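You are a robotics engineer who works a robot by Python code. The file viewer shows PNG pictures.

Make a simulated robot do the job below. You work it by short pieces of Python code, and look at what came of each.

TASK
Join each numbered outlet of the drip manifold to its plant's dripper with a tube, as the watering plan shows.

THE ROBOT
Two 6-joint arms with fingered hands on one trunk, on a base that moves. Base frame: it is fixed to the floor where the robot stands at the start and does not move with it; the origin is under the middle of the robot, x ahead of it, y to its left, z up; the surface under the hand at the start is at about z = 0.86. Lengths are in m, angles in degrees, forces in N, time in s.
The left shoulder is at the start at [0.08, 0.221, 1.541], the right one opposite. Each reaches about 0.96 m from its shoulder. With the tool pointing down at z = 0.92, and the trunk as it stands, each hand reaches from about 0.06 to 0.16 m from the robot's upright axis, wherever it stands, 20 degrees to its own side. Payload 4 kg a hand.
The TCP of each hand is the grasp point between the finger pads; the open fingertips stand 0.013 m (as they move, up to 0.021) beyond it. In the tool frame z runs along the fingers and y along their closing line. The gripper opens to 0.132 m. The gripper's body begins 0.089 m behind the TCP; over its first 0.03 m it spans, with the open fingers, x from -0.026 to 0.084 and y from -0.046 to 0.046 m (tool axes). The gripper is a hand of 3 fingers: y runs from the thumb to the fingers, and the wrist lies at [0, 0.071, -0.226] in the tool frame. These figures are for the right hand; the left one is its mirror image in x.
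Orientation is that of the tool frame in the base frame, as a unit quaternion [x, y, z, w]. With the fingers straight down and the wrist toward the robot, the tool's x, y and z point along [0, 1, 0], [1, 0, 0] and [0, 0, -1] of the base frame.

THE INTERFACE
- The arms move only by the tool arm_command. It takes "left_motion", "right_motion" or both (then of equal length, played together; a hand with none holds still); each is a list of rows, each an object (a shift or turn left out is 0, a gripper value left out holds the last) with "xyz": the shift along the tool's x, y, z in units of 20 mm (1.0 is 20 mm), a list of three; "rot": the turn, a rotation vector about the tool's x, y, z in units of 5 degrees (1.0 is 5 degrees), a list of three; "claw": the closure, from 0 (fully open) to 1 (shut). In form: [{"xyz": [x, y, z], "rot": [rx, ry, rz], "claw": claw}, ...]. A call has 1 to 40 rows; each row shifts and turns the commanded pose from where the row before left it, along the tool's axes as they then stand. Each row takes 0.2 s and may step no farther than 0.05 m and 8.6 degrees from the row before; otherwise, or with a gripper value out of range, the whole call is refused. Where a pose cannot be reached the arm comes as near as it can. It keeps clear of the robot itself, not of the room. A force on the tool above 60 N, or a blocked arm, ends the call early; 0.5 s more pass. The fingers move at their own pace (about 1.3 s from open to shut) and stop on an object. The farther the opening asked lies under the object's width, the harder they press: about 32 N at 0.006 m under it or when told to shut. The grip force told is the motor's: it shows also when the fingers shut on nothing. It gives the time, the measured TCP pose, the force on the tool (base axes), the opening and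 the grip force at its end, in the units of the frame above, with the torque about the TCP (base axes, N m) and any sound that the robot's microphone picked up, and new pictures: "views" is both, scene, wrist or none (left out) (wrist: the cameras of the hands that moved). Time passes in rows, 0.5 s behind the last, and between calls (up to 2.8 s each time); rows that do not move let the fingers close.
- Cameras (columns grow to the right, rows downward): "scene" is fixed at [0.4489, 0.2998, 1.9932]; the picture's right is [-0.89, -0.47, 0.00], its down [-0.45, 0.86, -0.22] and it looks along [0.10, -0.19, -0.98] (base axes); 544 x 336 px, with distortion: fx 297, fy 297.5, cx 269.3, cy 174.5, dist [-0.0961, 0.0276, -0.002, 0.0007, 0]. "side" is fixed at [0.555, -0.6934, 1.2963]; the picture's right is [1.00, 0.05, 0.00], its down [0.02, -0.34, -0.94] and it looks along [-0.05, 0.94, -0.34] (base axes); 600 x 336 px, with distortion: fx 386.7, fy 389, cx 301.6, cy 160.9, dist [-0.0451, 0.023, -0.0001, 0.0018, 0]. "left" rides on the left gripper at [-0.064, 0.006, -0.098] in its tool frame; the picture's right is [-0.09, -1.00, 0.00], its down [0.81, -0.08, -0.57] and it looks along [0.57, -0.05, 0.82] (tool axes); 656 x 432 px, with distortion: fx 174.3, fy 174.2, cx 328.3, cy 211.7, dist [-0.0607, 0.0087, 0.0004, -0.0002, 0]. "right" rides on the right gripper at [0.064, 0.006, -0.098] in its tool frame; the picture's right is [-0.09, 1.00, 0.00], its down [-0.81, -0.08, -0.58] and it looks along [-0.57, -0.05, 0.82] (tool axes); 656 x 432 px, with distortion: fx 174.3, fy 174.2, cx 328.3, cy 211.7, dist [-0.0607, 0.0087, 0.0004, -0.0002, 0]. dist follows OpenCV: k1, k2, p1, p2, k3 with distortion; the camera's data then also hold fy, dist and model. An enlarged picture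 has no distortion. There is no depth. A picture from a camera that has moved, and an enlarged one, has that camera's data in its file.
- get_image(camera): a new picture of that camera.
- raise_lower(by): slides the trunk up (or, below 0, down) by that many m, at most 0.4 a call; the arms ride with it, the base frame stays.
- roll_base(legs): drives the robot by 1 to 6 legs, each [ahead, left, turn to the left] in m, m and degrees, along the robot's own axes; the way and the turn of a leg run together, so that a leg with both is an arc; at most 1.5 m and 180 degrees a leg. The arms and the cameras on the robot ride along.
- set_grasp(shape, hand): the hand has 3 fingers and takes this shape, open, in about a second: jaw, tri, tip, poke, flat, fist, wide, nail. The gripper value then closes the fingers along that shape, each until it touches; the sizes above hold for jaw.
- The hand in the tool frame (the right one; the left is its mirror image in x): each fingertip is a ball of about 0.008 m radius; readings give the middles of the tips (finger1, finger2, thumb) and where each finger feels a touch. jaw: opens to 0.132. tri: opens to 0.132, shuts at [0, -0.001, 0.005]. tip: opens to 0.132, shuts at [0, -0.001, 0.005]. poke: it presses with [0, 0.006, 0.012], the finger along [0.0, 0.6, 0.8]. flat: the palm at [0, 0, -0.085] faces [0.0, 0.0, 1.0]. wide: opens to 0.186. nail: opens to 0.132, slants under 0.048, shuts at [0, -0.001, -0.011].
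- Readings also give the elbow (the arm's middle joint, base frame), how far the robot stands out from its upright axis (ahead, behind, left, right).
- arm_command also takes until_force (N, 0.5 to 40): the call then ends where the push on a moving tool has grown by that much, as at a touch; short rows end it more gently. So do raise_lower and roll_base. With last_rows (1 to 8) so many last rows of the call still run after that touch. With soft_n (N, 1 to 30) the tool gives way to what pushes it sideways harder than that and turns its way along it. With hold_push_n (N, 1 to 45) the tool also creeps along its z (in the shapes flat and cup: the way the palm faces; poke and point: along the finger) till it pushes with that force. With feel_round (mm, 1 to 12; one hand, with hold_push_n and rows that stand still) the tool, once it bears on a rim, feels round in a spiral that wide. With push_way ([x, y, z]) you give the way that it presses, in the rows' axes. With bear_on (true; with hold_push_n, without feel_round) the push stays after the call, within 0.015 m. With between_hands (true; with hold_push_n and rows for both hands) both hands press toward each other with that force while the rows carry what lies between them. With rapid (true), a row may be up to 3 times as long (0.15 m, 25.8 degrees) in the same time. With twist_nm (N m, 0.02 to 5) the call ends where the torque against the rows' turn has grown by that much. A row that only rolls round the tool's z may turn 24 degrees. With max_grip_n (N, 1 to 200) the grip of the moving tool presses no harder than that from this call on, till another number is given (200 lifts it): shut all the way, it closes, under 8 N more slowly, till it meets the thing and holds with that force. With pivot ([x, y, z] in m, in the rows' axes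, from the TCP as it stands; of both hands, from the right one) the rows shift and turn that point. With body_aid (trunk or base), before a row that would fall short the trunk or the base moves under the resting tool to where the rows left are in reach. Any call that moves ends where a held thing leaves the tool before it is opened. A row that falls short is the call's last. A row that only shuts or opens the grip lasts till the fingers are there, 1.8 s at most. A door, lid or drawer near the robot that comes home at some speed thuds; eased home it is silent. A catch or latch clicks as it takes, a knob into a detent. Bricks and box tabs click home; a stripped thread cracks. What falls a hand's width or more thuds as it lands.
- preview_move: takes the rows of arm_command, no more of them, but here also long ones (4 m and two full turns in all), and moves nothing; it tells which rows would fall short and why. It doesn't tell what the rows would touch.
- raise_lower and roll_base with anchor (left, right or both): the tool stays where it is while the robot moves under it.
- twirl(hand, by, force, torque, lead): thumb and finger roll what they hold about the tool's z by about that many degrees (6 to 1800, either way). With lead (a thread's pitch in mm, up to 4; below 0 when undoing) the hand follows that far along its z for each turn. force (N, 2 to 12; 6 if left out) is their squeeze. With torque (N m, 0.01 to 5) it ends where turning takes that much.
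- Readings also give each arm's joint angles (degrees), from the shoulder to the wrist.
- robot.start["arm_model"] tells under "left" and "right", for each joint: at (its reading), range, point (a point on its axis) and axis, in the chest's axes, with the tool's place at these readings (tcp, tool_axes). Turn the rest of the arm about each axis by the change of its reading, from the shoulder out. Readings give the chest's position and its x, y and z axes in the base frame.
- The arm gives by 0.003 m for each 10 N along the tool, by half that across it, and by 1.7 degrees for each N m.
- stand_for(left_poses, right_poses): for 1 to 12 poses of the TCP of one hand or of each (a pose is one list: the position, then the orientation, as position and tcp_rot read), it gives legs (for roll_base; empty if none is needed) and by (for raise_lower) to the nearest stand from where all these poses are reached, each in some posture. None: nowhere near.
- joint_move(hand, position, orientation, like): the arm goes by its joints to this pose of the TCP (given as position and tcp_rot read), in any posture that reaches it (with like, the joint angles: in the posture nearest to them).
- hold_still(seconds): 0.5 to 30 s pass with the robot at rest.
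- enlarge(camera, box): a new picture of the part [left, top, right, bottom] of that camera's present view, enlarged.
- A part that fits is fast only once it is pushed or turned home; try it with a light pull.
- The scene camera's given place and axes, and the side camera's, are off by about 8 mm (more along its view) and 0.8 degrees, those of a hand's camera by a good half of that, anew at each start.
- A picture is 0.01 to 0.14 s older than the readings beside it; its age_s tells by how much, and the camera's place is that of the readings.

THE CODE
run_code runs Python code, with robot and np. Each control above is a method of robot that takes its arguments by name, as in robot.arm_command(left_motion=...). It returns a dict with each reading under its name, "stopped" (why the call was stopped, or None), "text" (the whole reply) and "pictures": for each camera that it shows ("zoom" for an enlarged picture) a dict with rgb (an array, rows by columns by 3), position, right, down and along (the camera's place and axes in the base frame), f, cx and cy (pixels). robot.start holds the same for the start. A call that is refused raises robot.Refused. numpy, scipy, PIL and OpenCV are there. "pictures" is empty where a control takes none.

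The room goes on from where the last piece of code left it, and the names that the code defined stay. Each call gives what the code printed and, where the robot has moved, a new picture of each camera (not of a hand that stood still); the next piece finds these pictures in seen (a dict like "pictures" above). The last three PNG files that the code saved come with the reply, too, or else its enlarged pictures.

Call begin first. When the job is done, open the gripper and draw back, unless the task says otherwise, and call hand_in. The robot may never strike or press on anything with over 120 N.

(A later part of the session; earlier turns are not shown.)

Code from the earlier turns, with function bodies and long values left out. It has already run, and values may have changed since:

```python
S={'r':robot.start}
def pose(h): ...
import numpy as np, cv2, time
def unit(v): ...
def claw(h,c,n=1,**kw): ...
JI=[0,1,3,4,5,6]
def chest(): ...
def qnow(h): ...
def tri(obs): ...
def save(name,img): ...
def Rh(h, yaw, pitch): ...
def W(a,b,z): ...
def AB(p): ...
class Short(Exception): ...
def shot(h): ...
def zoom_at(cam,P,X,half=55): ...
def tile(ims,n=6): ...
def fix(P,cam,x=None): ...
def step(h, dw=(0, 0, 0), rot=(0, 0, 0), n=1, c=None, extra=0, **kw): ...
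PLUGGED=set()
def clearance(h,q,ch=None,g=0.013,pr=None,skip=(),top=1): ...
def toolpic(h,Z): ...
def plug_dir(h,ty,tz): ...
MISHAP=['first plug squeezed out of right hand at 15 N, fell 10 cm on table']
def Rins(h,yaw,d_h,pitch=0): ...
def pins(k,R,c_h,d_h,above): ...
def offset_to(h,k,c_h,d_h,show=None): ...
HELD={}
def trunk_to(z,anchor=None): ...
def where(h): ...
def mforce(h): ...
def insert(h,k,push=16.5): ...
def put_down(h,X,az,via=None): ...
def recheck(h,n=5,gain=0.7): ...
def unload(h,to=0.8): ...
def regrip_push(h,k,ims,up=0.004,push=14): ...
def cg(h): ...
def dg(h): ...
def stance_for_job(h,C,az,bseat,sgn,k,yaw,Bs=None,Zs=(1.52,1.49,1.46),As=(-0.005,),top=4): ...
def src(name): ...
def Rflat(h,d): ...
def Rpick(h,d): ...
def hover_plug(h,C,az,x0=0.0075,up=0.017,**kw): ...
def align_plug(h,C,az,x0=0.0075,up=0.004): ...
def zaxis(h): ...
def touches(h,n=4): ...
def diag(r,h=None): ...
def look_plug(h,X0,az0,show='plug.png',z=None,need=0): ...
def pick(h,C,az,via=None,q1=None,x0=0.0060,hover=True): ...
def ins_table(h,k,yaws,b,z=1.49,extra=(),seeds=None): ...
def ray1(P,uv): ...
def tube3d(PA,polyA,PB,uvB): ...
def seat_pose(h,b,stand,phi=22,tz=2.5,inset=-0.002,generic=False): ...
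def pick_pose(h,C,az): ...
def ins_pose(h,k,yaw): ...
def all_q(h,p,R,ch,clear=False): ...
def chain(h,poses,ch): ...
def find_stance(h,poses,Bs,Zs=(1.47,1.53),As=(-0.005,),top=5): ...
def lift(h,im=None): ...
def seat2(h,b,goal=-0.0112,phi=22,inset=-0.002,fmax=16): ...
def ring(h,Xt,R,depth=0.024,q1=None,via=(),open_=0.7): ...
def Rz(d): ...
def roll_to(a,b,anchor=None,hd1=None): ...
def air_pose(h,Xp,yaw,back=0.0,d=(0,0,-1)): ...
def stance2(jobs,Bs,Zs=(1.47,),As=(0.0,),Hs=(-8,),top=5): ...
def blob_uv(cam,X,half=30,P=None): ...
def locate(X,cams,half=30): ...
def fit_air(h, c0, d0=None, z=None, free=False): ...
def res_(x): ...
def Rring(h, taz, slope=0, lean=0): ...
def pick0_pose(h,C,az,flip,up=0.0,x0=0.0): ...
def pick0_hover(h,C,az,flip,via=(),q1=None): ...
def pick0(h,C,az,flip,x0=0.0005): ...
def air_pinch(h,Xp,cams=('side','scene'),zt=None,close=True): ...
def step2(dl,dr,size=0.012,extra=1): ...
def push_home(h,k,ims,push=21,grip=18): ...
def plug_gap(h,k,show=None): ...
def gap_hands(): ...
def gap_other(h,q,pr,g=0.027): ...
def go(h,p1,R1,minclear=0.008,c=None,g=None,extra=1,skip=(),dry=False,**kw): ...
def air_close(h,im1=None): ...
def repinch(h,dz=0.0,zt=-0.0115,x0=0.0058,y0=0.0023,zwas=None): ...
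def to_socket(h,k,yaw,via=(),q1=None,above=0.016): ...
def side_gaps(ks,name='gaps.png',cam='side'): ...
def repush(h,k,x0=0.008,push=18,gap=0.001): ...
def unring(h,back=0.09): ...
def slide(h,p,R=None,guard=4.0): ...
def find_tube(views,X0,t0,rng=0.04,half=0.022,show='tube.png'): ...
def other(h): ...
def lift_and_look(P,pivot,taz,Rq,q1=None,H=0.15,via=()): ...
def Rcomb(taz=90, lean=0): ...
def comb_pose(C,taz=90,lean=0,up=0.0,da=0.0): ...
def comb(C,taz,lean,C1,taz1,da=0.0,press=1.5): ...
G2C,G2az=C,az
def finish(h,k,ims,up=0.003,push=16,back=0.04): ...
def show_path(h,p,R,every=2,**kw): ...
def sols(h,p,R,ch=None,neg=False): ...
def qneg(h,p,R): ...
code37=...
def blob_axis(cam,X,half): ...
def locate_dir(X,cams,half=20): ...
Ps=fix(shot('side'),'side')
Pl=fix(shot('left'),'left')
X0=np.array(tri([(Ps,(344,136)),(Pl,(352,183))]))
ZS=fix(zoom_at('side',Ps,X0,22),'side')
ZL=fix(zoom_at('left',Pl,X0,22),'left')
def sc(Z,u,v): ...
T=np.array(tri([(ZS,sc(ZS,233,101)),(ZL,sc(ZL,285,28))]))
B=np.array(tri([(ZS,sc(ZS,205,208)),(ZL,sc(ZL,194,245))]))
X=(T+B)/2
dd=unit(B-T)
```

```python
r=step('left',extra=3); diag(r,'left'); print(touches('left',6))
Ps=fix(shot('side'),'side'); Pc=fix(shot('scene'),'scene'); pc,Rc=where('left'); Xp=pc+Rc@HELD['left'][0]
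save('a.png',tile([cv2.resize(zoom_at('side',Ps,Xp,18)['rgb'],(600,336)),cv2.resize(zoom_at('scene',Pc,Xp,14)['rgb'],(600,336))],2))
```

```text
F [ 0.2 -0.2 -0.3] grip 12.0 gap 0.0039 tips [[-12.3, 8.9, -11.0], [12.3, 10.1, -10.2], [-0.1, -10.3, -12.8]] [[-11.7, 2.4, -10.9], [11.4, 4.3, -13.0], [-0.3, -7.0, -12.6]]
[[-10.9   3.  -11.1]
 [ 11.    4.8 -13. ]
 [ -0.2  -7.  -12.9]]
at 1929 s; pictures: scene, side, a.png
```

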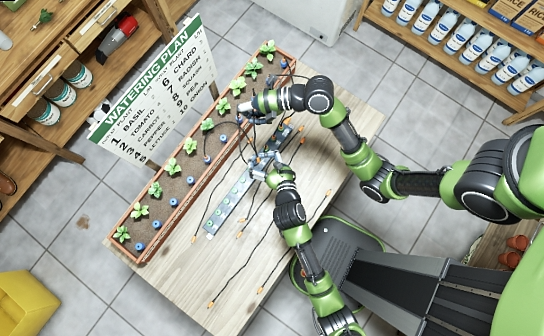

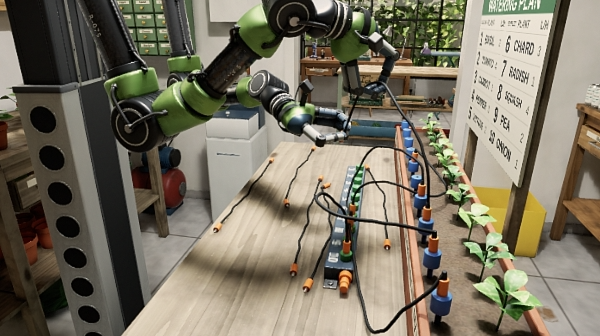

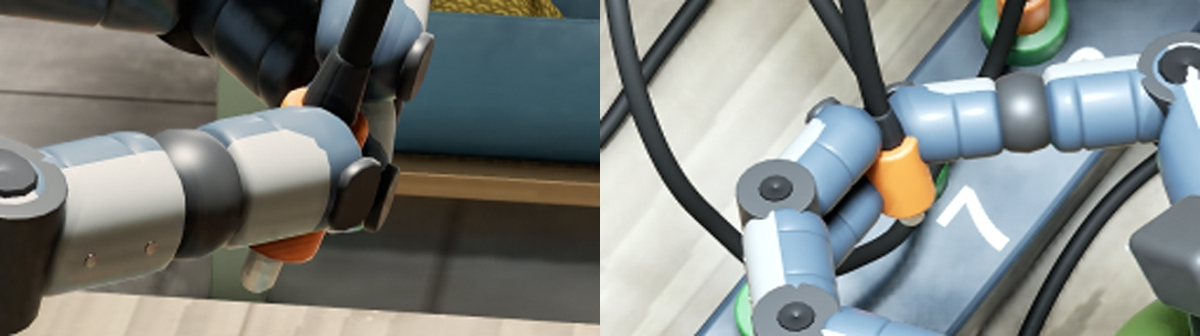

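```python
c,d=repinch('left',dz=-0.001,zt=-0.0118,y0=0.0028)
r=step('left',extra=2); diag(r,'left')
```

```text
air: c [  5.4   2.2 -12.8] tilt y,z [ 2.4 -2.6] [29, 27, 21] rms 0.46
  air: c [  5.5   2.4 -12.5] tilt y,z [ 2.5 -2.7] [29, 28, 21] rms 0.50
  air: c [  4.6   3.  -11.8] tilt y,z [ 2.4 -1.8] [29, 27, 21] rms 0.44
  air: c [ 7.2  3.1 -8.7] tilt y,z [ 2.6 -5.3] [28, 32, 20] rms 0.59
  light [[-11.1, 4.2, -11.0], [10.9, 5.0, -10.7], [-0.0, -7.4, -11.6]]
  touches [[-10.8, 4.4, -12.2], [11.1, 6.1, -10.8], [0.2, -5.9, -13.4]] axis z -13.0 gap 0.0057
  air: c [  6.7  -0.3 -13. ] tilt y,z [-4.  -2.8] [28, 14, 21] rms 0.59
  air: c [  6.5  -0.3 -13.3] tilt y,z [-3.9 -2.8] [28, 13, 21] rms 0.64
   F [ 0.  -0.  -0.3] grip 11.5 gap 0.0055 tips [[-12.6, 10.6, -11.0], [11.6, 11.5, -11.4], [0.2, -11.7, -12.6]] [[-10.7, 4.8, -11.6], [11.1, 6.5, -10.8], [0.2, -6.1, -11.5]]
at 1950 s; pictures: scene, side, air.png
```

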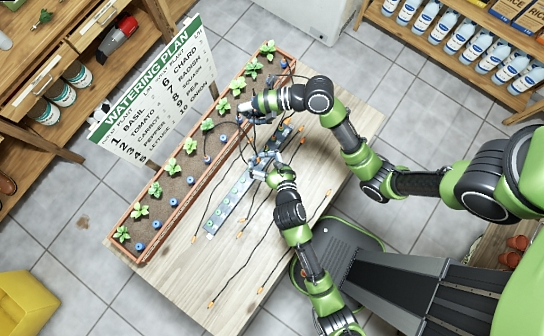

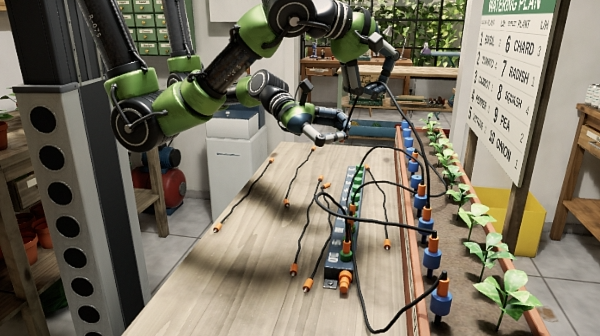

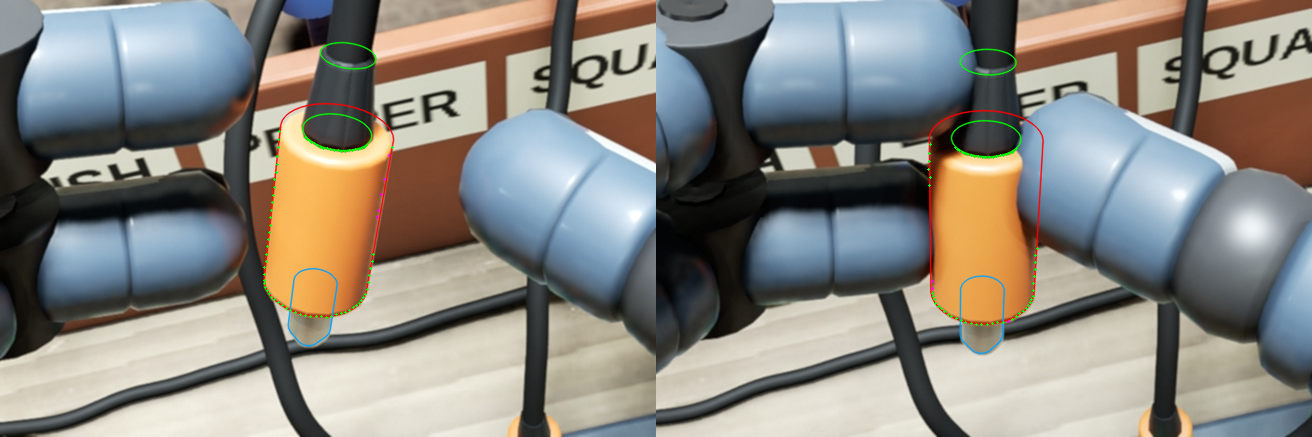

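```python
c,d,im=fit_air('left',np.array([0.006,0,-0.012]),HELD['left'][1]); HELD['left']=(c,d)
code37+='''
def unring(h,back=0.09):
    claw(h,0.05,n=8); step(h,extra=3); R=pose(h)[1]
    r=step(h,R[:,1]*0.015-R[:,2]*0.03,n=8,until_force=2); print('  unring',r['stopped'],r[h+'_force'])
    if r['stopped']: raise Short('caught')
    r=step(h,R[:,1]*0.01-R[:,2]*(back-0.03),n=12,until_force=2); print('  unring',r['stopped'],r[h+'_force'])
    if r['stopped']: raise Short('caught')
    step(h,extra=4)
'''
open('lib37.py','w').write(code37); exec(code37)
print(sols('right',W(.655,.11,1.16),Rring('right',-55,0,15)))
ok=slide('right',W(.655,.11,1.16),Rring('right',-55,0,15),guard=2)
unring('right'); diag(S['r'],'left')
```

```text
air: c [  7.6  -0.5 -12. ] tilt y,z [-4.1 -4.1] [29, 16, 21] rms 0.61
[(16, [8, 22, 113, 28, -86, 156]), (12, [8, 22, 113, -152, 86, -24])]
  slide None [0.1 0.1 0.4] [0.655 0.11  1.161] []
  unring None [-0.4, 0.7, 1.0]
  unring None [-0.4, 0.3, -0.3]
   F [-0.1  0.1 -0.1] grip 12.5 gap 0.0055 tips [[-12.6, 10.6, -11.0], [11.6, 11.5, -11.4], [0.2, -11.7, -12.6]] [[-10.3, 4.6, -12.3], [11.1, 6.0, -11.6], [0.3, -5.8, -11.4]]
at 1966 s; pictures: scene, right, side, 3080_zoom.png
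```

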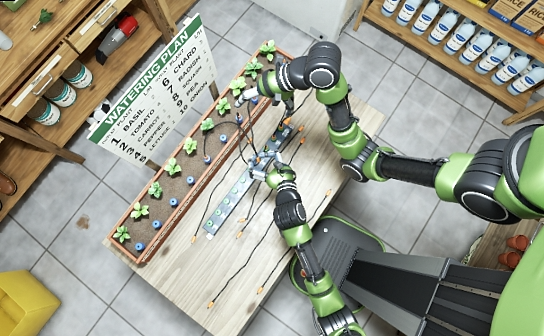

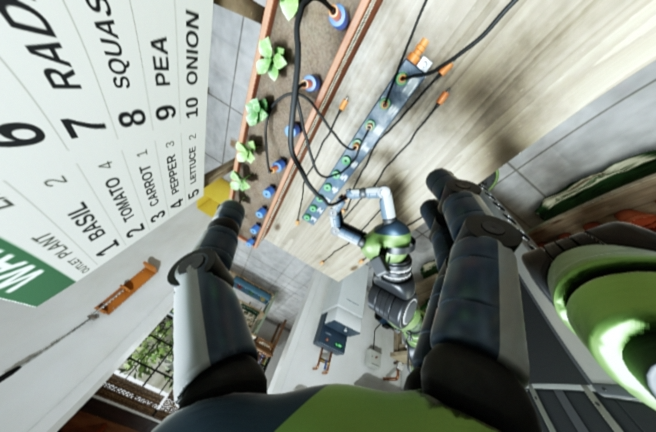

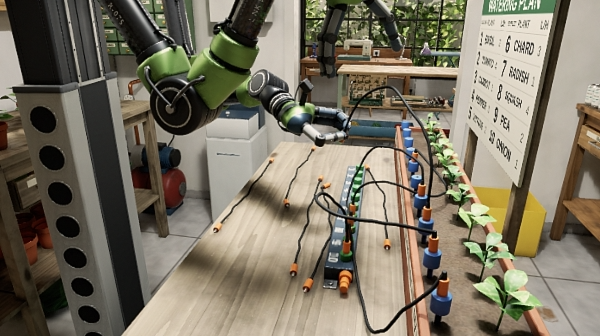

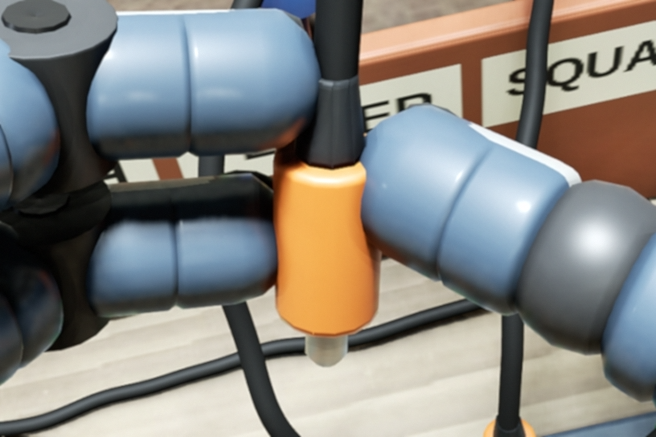

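```python
claw('right',0.7,n=3)
go('right',W(.60,-.08,1.24),Rh('right',-15,45))
c,d=HELD['left']
for yaw in (-8,-12,-16,-20):
    Ri=Rins('left',yaw,d); p=pins('o6',Ri,c,d,-0.0095); so=all_q('left',p,Ri,chest())
    print(yaw,[(round(s),np.round(q[JI]).astype(int).tolist()) for s,q in so],clearance('left',so[0][1],None,0.011,(p,Ri),top=4))
print(np.round(qnow('left')))
Ri=Rins('left',-14,d); ps=pins('o6',Ri,c,d,0.02)+W(-0.035,0.018,0)
show_path('left',ps,Ri,every=3,via=[W(.575,.20,1.02)],step=0.012,astep=3.5)
```

```text
rows 12 start (0.2176, 'table', 'elbow') min (0.1941, 'table', 'elbow') at 12 end (0.1941, 'table', 'elbow') margin 7 q [  35   17  130   56 -108   91]
-8 [(16, [-39, 16, 41, -16, 34, 98]), (0, [-39, 16, 41, 164, -34, -82])] [(-0.0017, 'o6', 'tip'), (-0.0015, 'o5', 'dj'), (0.0006, 'table', 'wrist'), (0.0021, 'po7', 'dj')]
-12 [(18, [-37, 15, 42, -27, 36, 107]), (11, [-37, 15, 42, 153, -36, -73])] [(-0.0025, 'table', 'wrist'), (-0.0019, 'o5', 'mid'), (-0.0017, 'o6', 'tip'), (0.0041, 'po7', 'dj')]
-16 [(19, [-34, 15, 43, -36, 39, 114]), (19, [-34, 15, 43, 144, -39, -66])] [(-0.0051, 'table', 'wrist'), (-0.0027, 'o5', 'mid'), (-0.0017, 'o6', 'tip'), (0.0063, 'po7', 'dj')]
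-20 [(19, [-32, 15, 42, 136, -42, -60]), (19, [-32, 15, 42, -44, 42, 120])] [(-0.0072, 'table', 'wrist'), (-0.0027, 'o5', 'mid'), (-0.0017, 'o6', 'tip'), (0.0081, 'manifold', 'mj')]
[-38.   2.   0. 100.  31. -37.  58.]
[0.592 0.174 1.069] cam [0.51  0.177 1.16 ] [-38   2 100  31 -37  58] (0.1192, 'po7', 'dj') (0.193, 'elbow', 'palm')
[0.585 0.185 1.048] cam [0.498 0.177 1.135] [-43   1  97  13 -24  75] (0.0996, 'po7', 'dj') (0.163, 'elbow', 'wrist')
[0.575 0.2   1.021] cam [0.481 0.187 1.099] [-45  -1  90  -4  -9  90] (0.0804, 'po7', 'dj') (0.166, 'elbow', 'wrist')
[0.58  0.204 0.99 ] cam [0.478 0.197 1.058] [-43   0  78 -16   7 100] (0.0564, 'po7', 'dj') (0.198, 'elbow', 'wrist')
[0.585 0.208 0.959] cam [0.479 0.216 1.02 ] [-38   3  67 -35  25 116] (0.0304, 'table', 'wrist') (0.25, 'elbow', 'palm')
at 1971 s; pictures: scene, right, side
```

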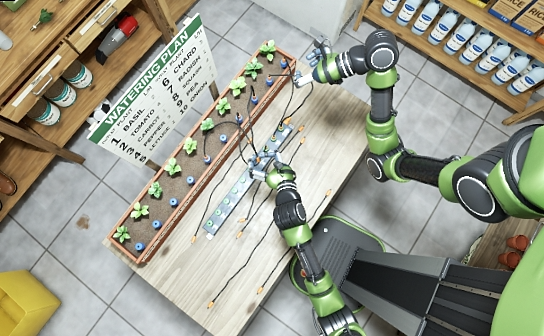

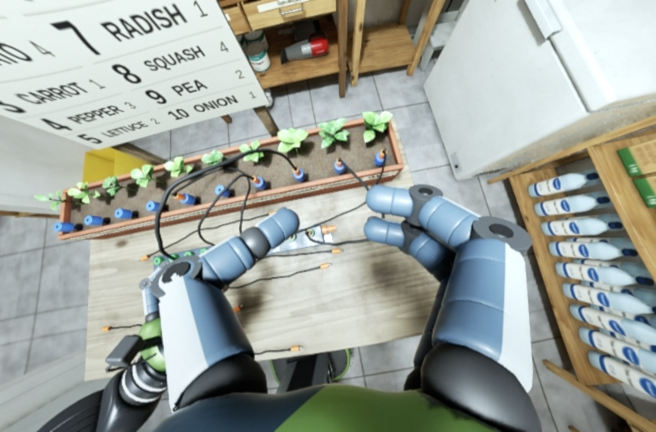

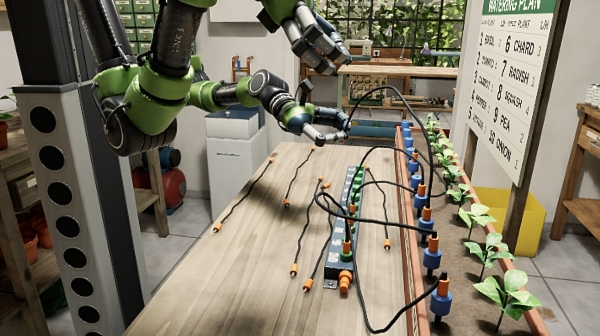

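```python
code37+='''
def level(h,tz=0.0):
    c,d=HELD[h]; tip=c+d*0.0203; d2=d.copy(); d2[2]=abs(d[0])*np.tan(np.radians(tz)); d2=unit(d2); HELD[h]=(tip-d2*0.0203,d2)
def final_clear(h,k,yaws):
    c,d=HELD[h]
    for yaw in yaws:
        Ri=Rins(h,yaw,d); p=pins(k,Ri,c,d,-0.0095); so=all_q(h,p,Ri,chest())
        print(yaw,[(round(s),np.round(q[JI]).astype(int).tolist()) for s,q in so],so and clearance(h,so[0][1],None,0.011,(p,Ri),top=4))
'''
open('lib37.py','w').write(code37); exec(code37)
level('left',0.5); final_clear('left','o6',(-8,-11,-14))
c,d=HELD['left']; Ri=Rins('left',-11,d); ps=pins('o6',Ri,c,d,0.02)+W(-0.035,0.018,0)
go('left',ps,Ri,via=[W(.575,.20,1.02)],step=0.012,astep=3.5,N=80); diag(S['r'],'left')
```

```text
-8 [(16, [-39, 13, 48, -21, 26, 105]), (5, [-39, 13, 48, 159, -26, -75])] [(-0.0018, 'o6', 'tip'), (-0.0014, 'o5', 'dj'), (0.001, 'po7', 'dj'), (0.0067, 'o7', 'dj')]
-11 [(18, [-37, 13, 49, -30, 28, 114]), (14, [-37, 13, 49, 150, -28, -66])] [(-0.0018, 'o6', 'tip'), (-0.0014, 'o5', 'dj'), (0.0023, 'po7', 'dj'), (0.0073, 'o7', 'dj')]
-14 [(19, [-36, 13, 49, -38, 30, 121]), (19, [-36, 13, 49, 142, -30, -59])] [(-0.0018, 'o6', 'tip'), (-0.0013, 'o5', 'dj'), (0.0037, 'po7', 'dj'), (0.0079, 'o7', 'dj')]
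rows 12 start (0.1192, 'po7', 'dj') min (0.0336, 'o5', 'dj') at 12 end (0.0336, 'o5', 'dj') margin 47 q [-38   2  69 -40  20 125]
   F [0.1 0.1 0.1] grip 12.3 gap 0.006 tips [[-12.6, 10.6, -11.0], [11.8, 11.2, -10.1], [0.2, -11.7, -12.6]] [[-10.9, 3.6, -10.8], [11.6, 5.8, -10.4], [0.2, -6.6, -12.2]]
at 1974 s; pictures: scene, left, side
```

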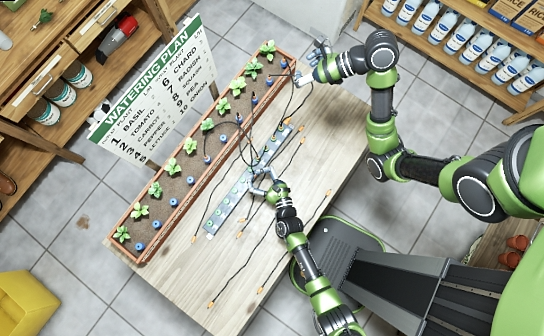

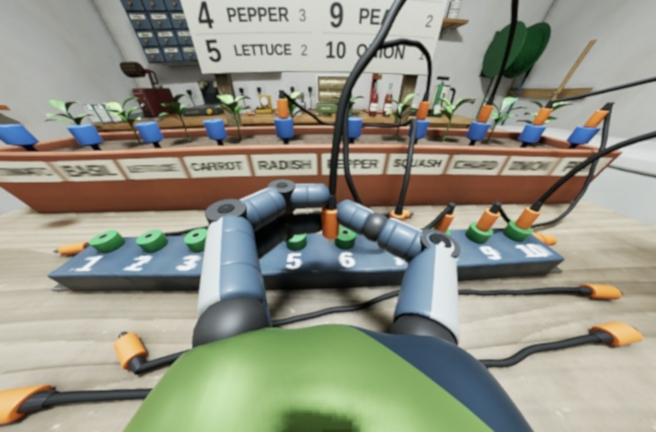

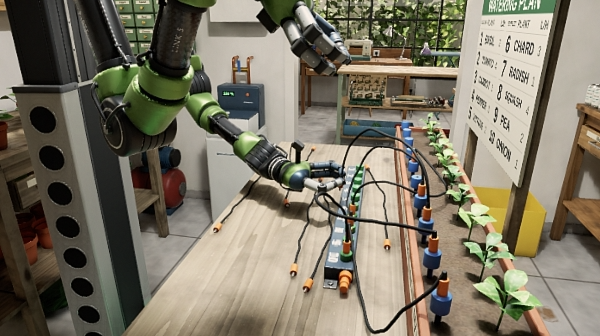

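```python
c,d=HELD['left']; p=pins('o6',Ri,c,d,0.016); pc,Rc=where('left')
r=step('left',p-pc,n=14,until_force=3); print(r['stopped']); step('left',extra=3); print(AB(mforce('left')))
c,d,im=fit_air('left',c,d); c0=HELD['left'][0]
ray=c-toolpic('left',dict(f=1))['position']; c=c+ray/ray[0]*(c0[0]-c[0])*0.5; HELD['left']=(c,d); level('left',0.5)
e,ok,Rc=offset_to('left','o6',*HELD['left'],show='a.png')
```

```text
None
[-0.1765  0.5408  0.16  ]
  air: c [  6.1  -0.  -13.6] tilt y,z [-4.1 -2.2] [29, 13, 20] rms 0.55
  hole-tip (a,b,z) mm [  1.37  -0.03 -16.99] hole-known [1.08 0.24] rad 4.00 rms 0.02 ok lean [-0.   0.1]
at 1978 s; pictures: scene, left, side, a.png
```

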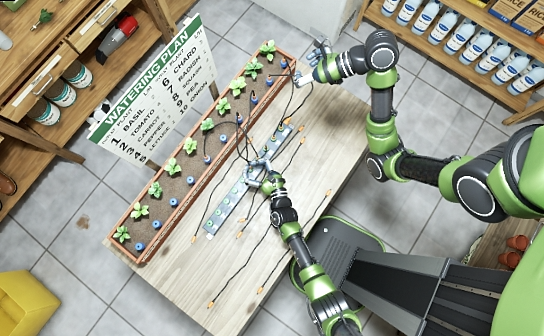

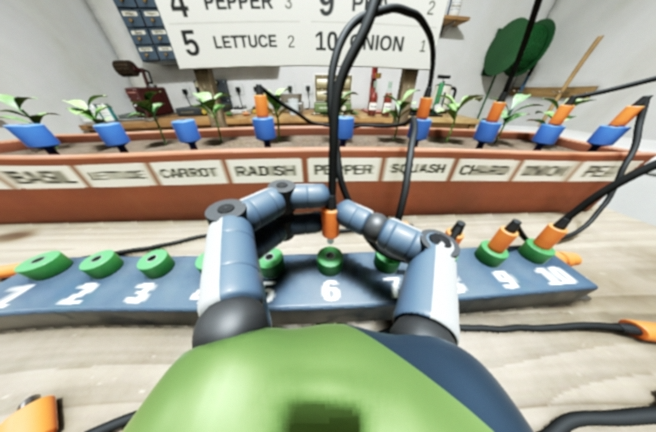

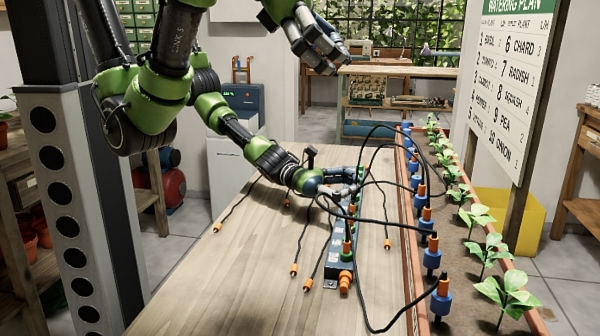

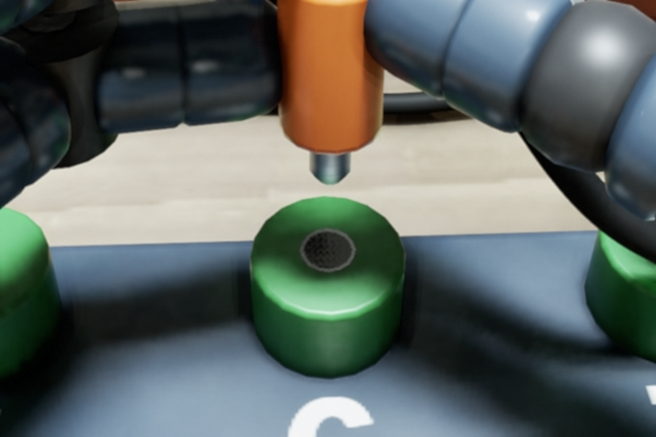

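```python
t=touches('left',8); z=(-7.7+2*(t[:,2].mean()+9.5))/1000; print(t.tolist(),z)
z=0.5*z+0.5*-0.012
c,d,im=fit_air('left',np.array([0.007,0,z]),plug_dir('left',-0.07,-0.05)); HELD['left']=(c,d); level('left',0.5)
ims=insert('left','o6')
```

```text
[[-10.9, 4.0, -10.9], [11.1, 6.1, -10.8], [-0.0, -5.9, -12.0]] -0.011166666666666668
  air: c [  7.9  -0.2 -11.6] tilt y,z [-4.2 -4.5] [29, 12, 20] rms 0.66
  hole-tip (a,b,z) mm [  1.13   0.03 -15.94] hole-known [1.1  0.21] rad 4.01 rms 0.02 ok lean [-0.  0.]
  hole-tip (a,b,z) mm [-0.95 -0.19 -6.74] hole-known [-0.16  0.7 ] rad 3.96 rms 0.02 ok lean [-0.1  0. ]
  hole-tip (a,b,z) mm [-0.02  0.38 -6.39] hole-known [-0.8   0.49] rad 4.01 rms 0.03 ok lean [-0.1 -0. ]
  first touch: depth 2.7 mm [0.7, 0.5, 0.8] [0.0, -0.06, -0.02] []
at 1986 s; pictures: scene, left, side, ins.png
```

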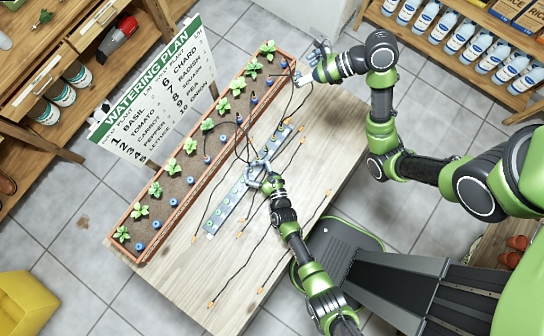

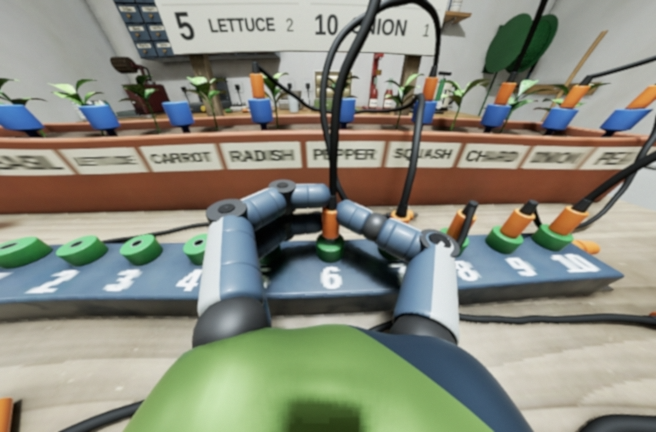

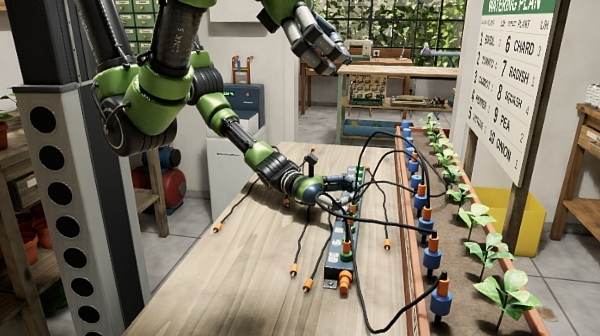

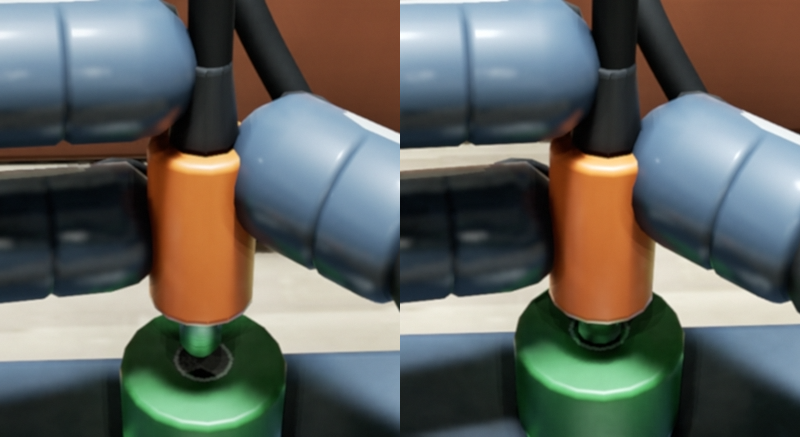

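```python
ok=push_home('left','o6',ims); print(ok)
if ok: finish('left','o6',ims)
```

```text
pushed: depth 12.6 mm [-2.9, 4.0, 5.5] [0.05, 0.07, -0.06] ['heard: snap'] stopped in row 21 (left hand): the force on the tool changed by as muc
True
  pull [-0.9   0.36 -3.36] []
  plug in tool [  9.    1.6 -14. ]
  regrip [[-10.8, 5.2, -12.0], [10.5, 7.4, -12.0], [0.0, -4.8, -12.9]]
  second push [] stopped in row 12 (left hand): the force on the tool changed
  left at [ 0.13 -0.95  2.63]
  back None [0.0, 0.4, -0.2] []
at 2009 s; pictures: scene, left, side, ins.png
```

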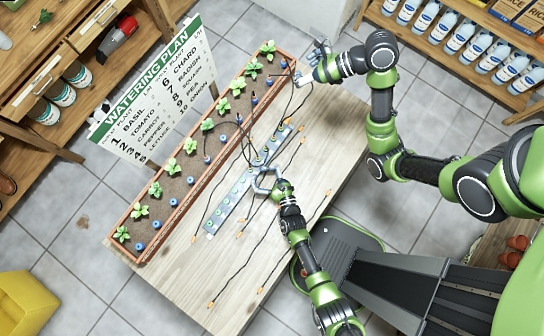

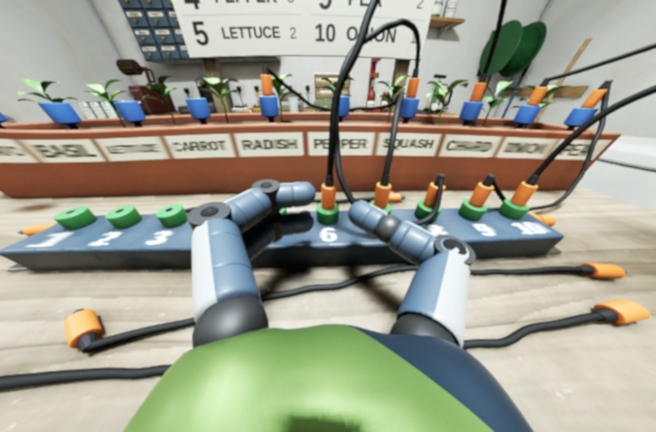

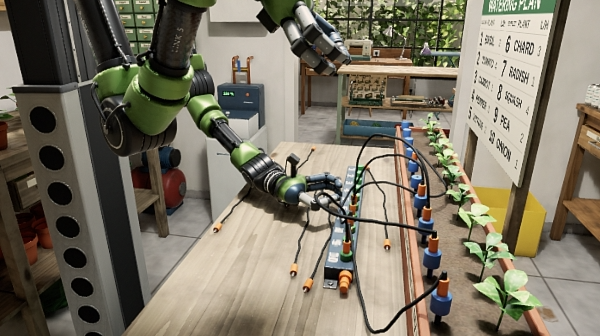

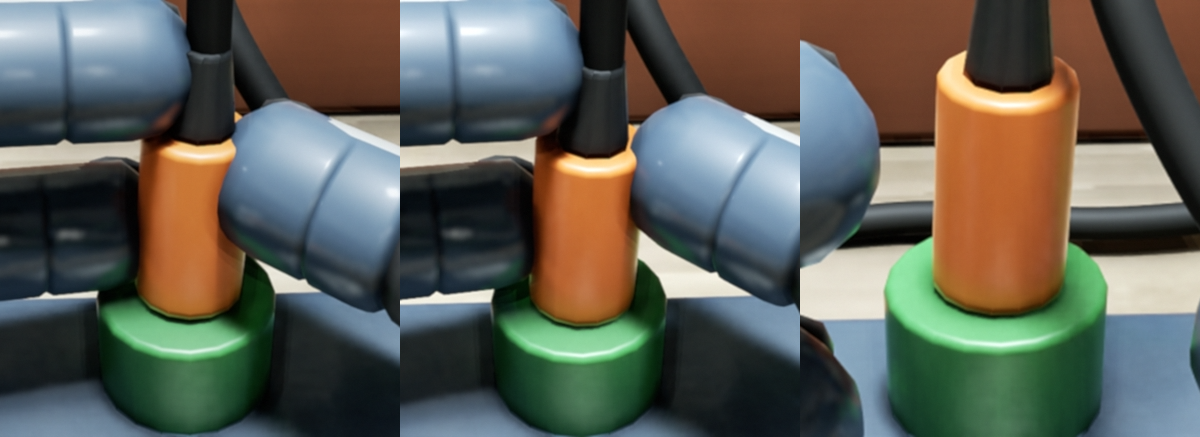

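```python
R=pose('left')[1]; r=step('left',-R[:,2]*0.01+W(0,0.03,0.06),n=10,until_force=2.5); print(r['stopped'])
go('left',W(.55,.45,1.08),Rh('left',0,45),via=[W(.56,.30,1.04)])
import pickle
def save_state(): pickle.dump(dict(PLUGGED=PLUGGED,MISHAP=MISHAP),open('state2.pkl','wb'))
save_state()
for b in (.05,.12,.2,.25,.35,.45,.55):
  for z in (1.44,1.5,1.54):
    ch=(W(0,b,z),Rz(0))
    print(b,z,'F',sols('left',*pick0_pose('left',G2C,G2az,False,0.0),ch,1),' T',sols('left',*pick0_pose('left',G2C,G2az,True,0.0),ch,1))
```

```text
None
rows 15 start (0.0522, 'po6', 'tip') min (0.0594, 'po6', 'tip') at 1 end (0.1796, 'o1', 'tip') margin 24 q [ -4  -3 123  39 -76  83]
0.05 1.44 F []  T [(5, [16, 31, 56, 8, -48, 167])]
0.05 1.5 F []  T [(8, [16, 35, 38, 11, -34, 164])]
0.05 1.54 F []  T []
0.12 1.44 F []  T []
0.12 1.5 F []  T []
0.12 1.54 F []  T []
0.2 1.44 F []  T []
0.2 1.5 F []  T []
0.2 1.54 F []  T []
0.25 1.44 F []  T []
0.25 1.5 F []  T []
0.25 1.54 F []  T []
0.35 1.44 F []  T [(19, [-16, 22, 70, -17, -56, -153])]
0.35 1.5 F []  T [(24, [-16, 24, 57, -20, -45, -148])]
0.35 1.54 F []  T [(20, [-16, 28, 44, -24, -37, -143])]
0.45 1.44 F []  T [(29, [-26, 26, 63, -24, -57, -140])]
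0.45 1.5 F []  T [(24, [-26, 29, 49, -28, -46, -133])]
0.45 1.54 F []  T [(12, [-26, 34, 32, -35, -37, -125])]
0.55 1.44 F []  T [(20, [-35, 35, 50, -31, -57, -127])]
0.55 1.5 F []  T [(7, [-35, 42, 26, -39, -43, -115])]
0.55 1.54 F []  T []
at 2015 s; pictures: scene, left, side
```

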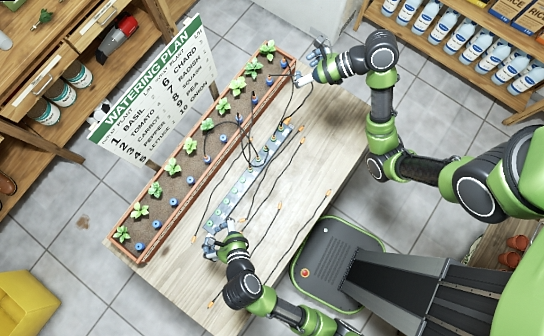

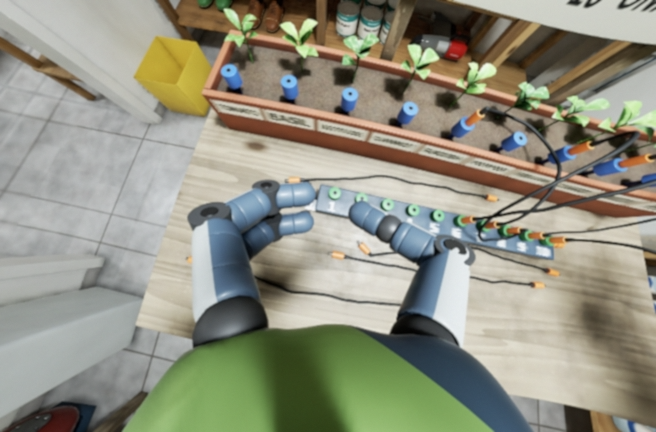

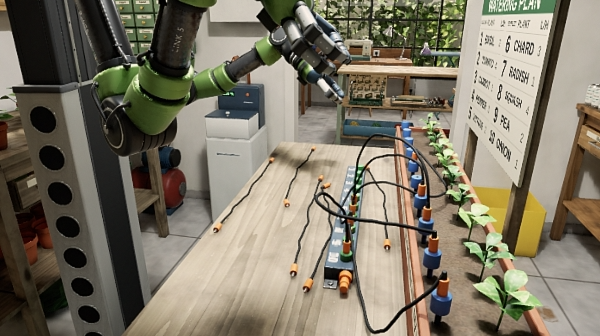

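```python
roll_to(0,.455,hd1=0); trunk_to(1.49)
C,az=G2C,G2az
p,R=pick0_pose('left',C,az,True,0.02); q1=qneg('left',p,R)
go('left',p+W(-0.02,0.02,0.12),R,q1=q1,via=[W(.57,.62,1.06)],astep=7.5,N=90)
C,az,q=pick0_hover('left',C,az,True)
C2,az2,q2,_=look_plug('left',C,az+np.pi,show='b.png'); print(np.round(AB(C2),4),np.degrees(az2)+7.95,q2)
p,R=pick0_pose('left',C2,az,True,0.0); print(clearance('left',qnow('left'),None,0.02,(p,R),skip=('tip','dist'),top=4))
```

```text
base [0.004 0.452] -0.2 None
rows 45 start (0.2039, 'd1', 'tip') min (0.0718, 'planter', 'dj') at 45 end (0.0718, 'planter', 'dj') margin 23 q [ -25   22   86  -21  -74 -149]
rows 6 start (0.071, 'planter', 'dj') min (0.0159, 'planter', 'mj') at 5 end (0.0159, 'planter', 'mj') margin 26 q [ -27   26   61  -26  -54 -137]
  plug [0.6284 0.5294 0.8665] az 97.5 q 58
[0.6282 0.53   0.8665] 285.5891101272228 65
[(0.0003, 'table', 'dj'), (0.0168, 'planter', 'mj'), (0.0206, 'manifold', 'mj'), (0.0333, 'd2', 'mj')]
at 2030 s; pictures: scene, right, left, side, plug.png, b.png
```

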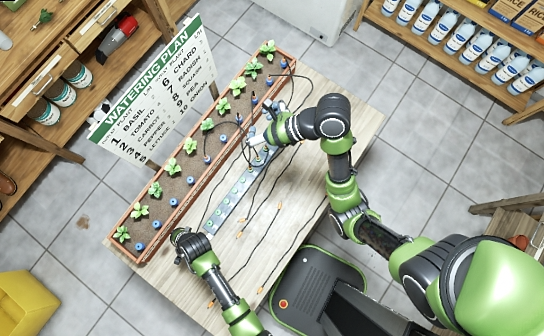

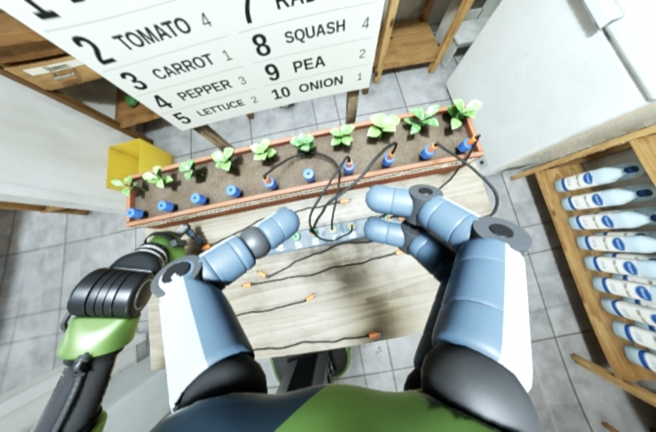

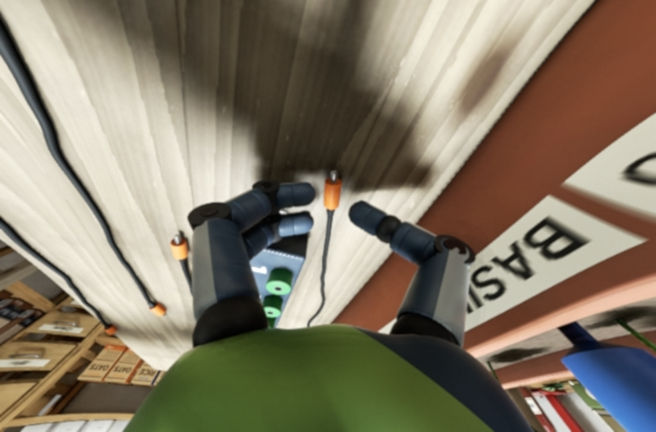

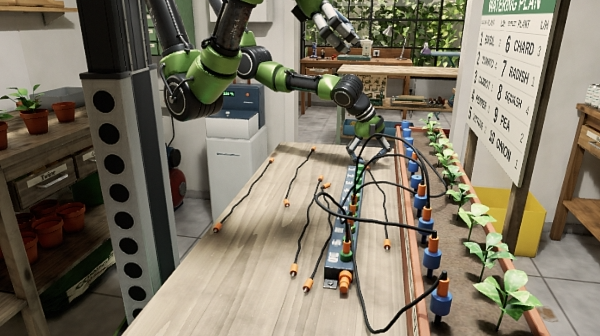

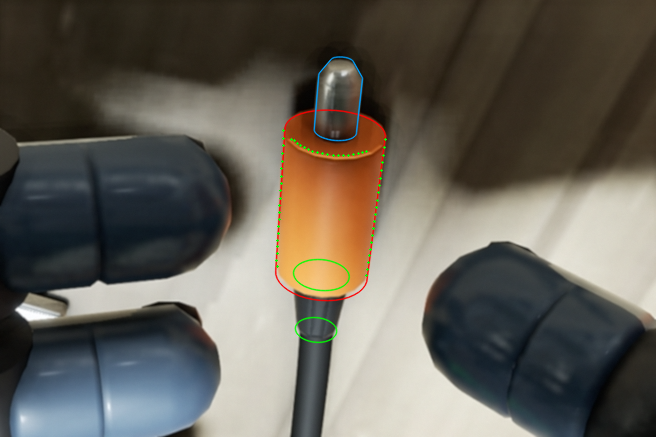

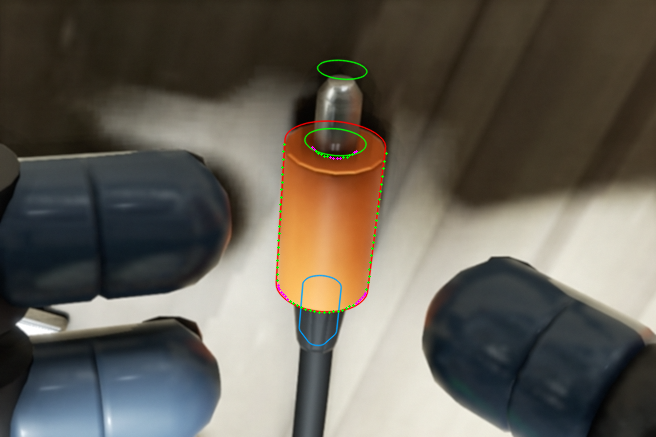

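```python
C,az=pick0('left',C,az,True,x0=-0.001)
step('left',W(-0.003,0.02,0.03),n=5); diag(S['r'],'left')
go('left',W(.62,.655,1.01),pose('left')[1],via=[W(.618,.66,.95)],step=.012); step('left',extra=3); diag(S['r'],'left')
Ps=fix(shot('side'),'side'); Pc=fix(shot('scene'),'scene'); Pl=fix(shot('left'),'left')
X0=W(.625,.54,.94)
views=[fix(zoom_at('side',Ps,X0,40),'side'),fix(zoom_at('scene',Pc,X0,45),'scene'),fix(zoom_at('left',Pl,X0,70),'left')]
Xt,t,ts=find_tube(views,X0,W(0.1,-.68,0)-[0,0,.73])
```

```text
plug [0.6284 0.5294 0.8665] az 97.5 q 58 corr [  0.4   2.2 -14.8] [0.1 0.1 0.4]
  plug [0.6287 0.5276 0.8665] az 97.2 q 57 corr [ 0.8 -0.9  0. ] [ 0.1  0.1 -0.2]
  touches [[-11.3, 6.3, -9.6], [8.8, 7.1, -9.7], [-0.2, -6.0, -11.2]] gap 0.0092
   F [ 0.2 -0.1  0.4] grip 7.0 gap 0.0092 tips [[-12.2, 11.9, -10.7], [11.6, 11.3, -10.9], [0.0, -12.5, -12.6]] [[-11.1, 5.5, -10.9], [8.4, 6.9, -9.7], [0.4, -5.9, -11.7]]
rows 20 start (0.0197, 'planter', 'mj') min (0.0204, 'planter', 'mj') at 1 end (0.0766, 'd1', 'dj') margin 12 q [ -13   21   90  -14  -73 -160]
   F [ 0.   0.3 -0.2] grip 7.2 gap 0.0094 tips [[-12.5, 13.6, -10.6], [11.6, 11.3, -10.9], [-0.1, -12.1, -12.7]] [[-11.7, 5.7, -10.8], [9.6, 7.3, -9.6], [0.2, -6.8, -11.0]]
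  tube at [0.649 0.531 0.952] dir [ 0.29 -0.4  -0.87] scores [0.09 0.96 0.93] off mm [24. -9. 12.]
at 2046 s; pictures: scene, left, side, plug.png, pinch.png, tube.png
```

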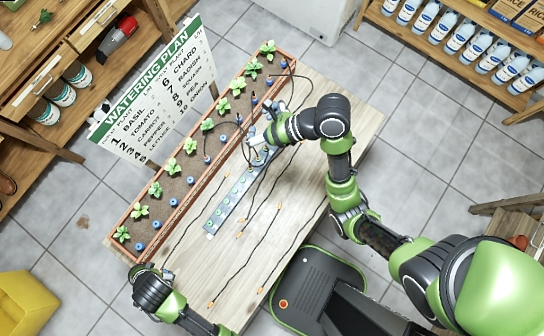

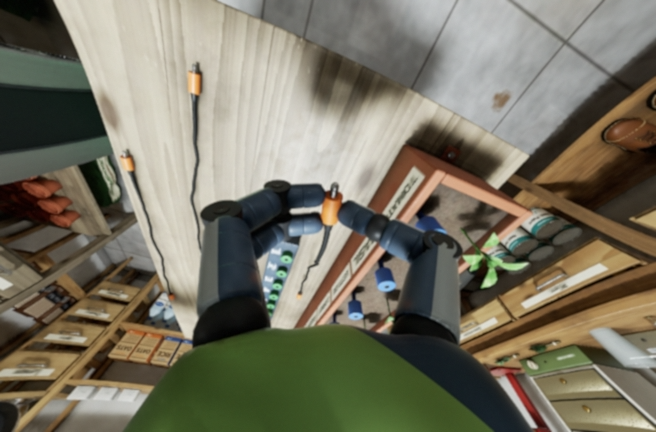

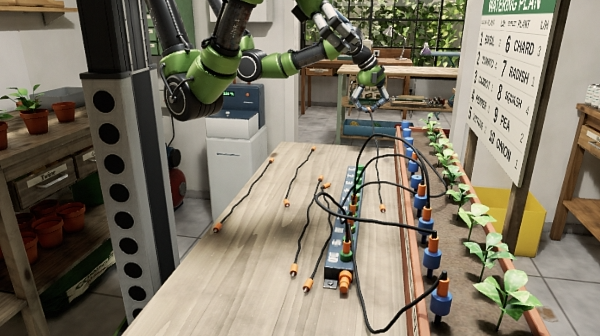

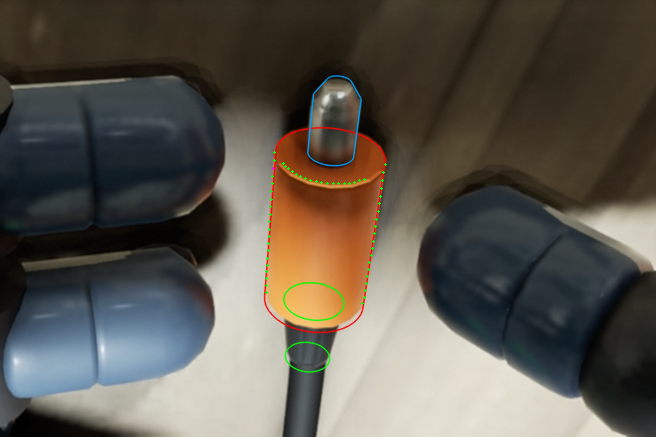

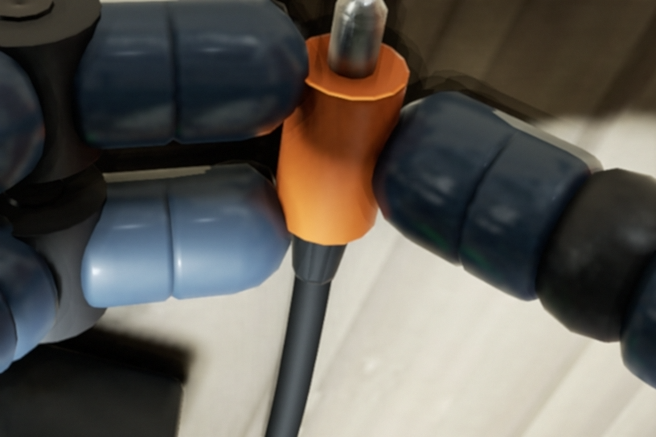

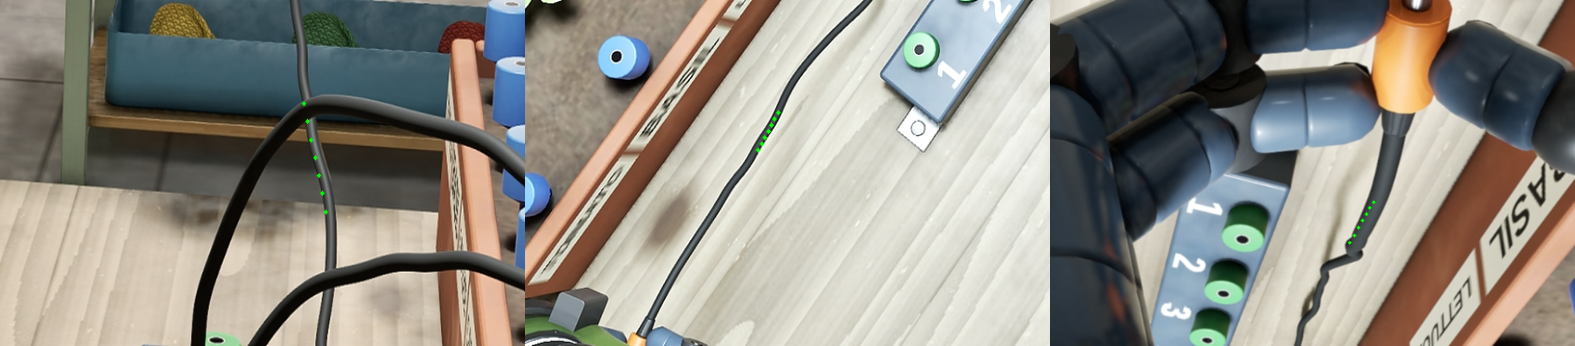

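```python
claw('left',1.0,n=4,max_grip_n=10)
step('left',W(-0.055,0.0,0.005),n=8,extra=4); diag(S['r'],'left'); print(np.round(qnow('left')))
code37+='''
def look_slope(P,X0,t0,rng=0.04):
    Ps=fix(shot('side'),'side'); Pc=fix(shot('scene'),'scene'); Pl=fix(shot(P),P)
    return find_tube([fix(zoom_at('side',Ps,X0,40),'side'),fix(zoom_at('scene',Pc,X0,45),'scene'),fix(zoom_at(P,Pl,X0,70),P)],X0,t0,rng=rng)
'''
open('lib37.py','w').write(code37); exec(code37)
Xt,t,ts=look_slope('left',W(.607,.535,.955),W(0.3,-.6,0)-[0,0,.73])
for rt,sl,ln in ((-63,42,22),(-58,42,20)):
    Rq=Rring('right',rt,sl,ln); p=Xt+Rq[:,2]*0.03; so=all_q('right',p,Rq,chest()); print(sols('right',p,Rq),sols('right',Xt-Rq[:,2]*0.045,Rq),clearance('right',so[0][1],None,0.027,(p,Rq),top=3),np.round(Rq.T@t,2))
```

```text
F [ 0.1 -0.2 -0.2] grip 7.1 gap 0.009 tips [[-12.0, 12.3, -11.3], [11.6, 11.3, -10.9], [-0.3, -13.4, -13.0]] [[-11.4, 5.8, -10.6], [8.9, 7.5, -10.3], [0.1, -6.0, -11.2]]
[ -14.   13.    0.  102.  -14.  -78. -160.]
  tube at [0.601 0.565 0.928] dir [ 0.27 -0.54 -0.8 ] scores [0.03 0.85 0.9 ] off mm [ -6.  30. -27.]
[(13, [-14, 12, 70, 60, -27, 159]), (36, [-14, 12, 70, -120, 27, -21])] [(4, [-7, 7, 85, 52, -38, 168]), (30, [-7, 7, 85, -128, 38, -12])] [(0.0047, 'o1', 'cam'), (0.0164, 'manifold', 'cam'), (0.0219, 'table', 'dj')] [0.98 0.08 0.18]
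[(18, [-12, 15, 67, 63, -34, 154]), (36, [-12, 15, 67, -117, 34, -26])] [(10, [-6, 11, 81, 56, -45, 162]), (35, [-6, 11, 81, -124, 45, -18])] [(0.0085, 'o1', 'cam'), (0.0172, 'manifold', 'cam'), (0.0231, 'table', 'dj')] [0.98 0.12 0.16]
at 2050 s; pictures: scene, left, side, tube.png
```

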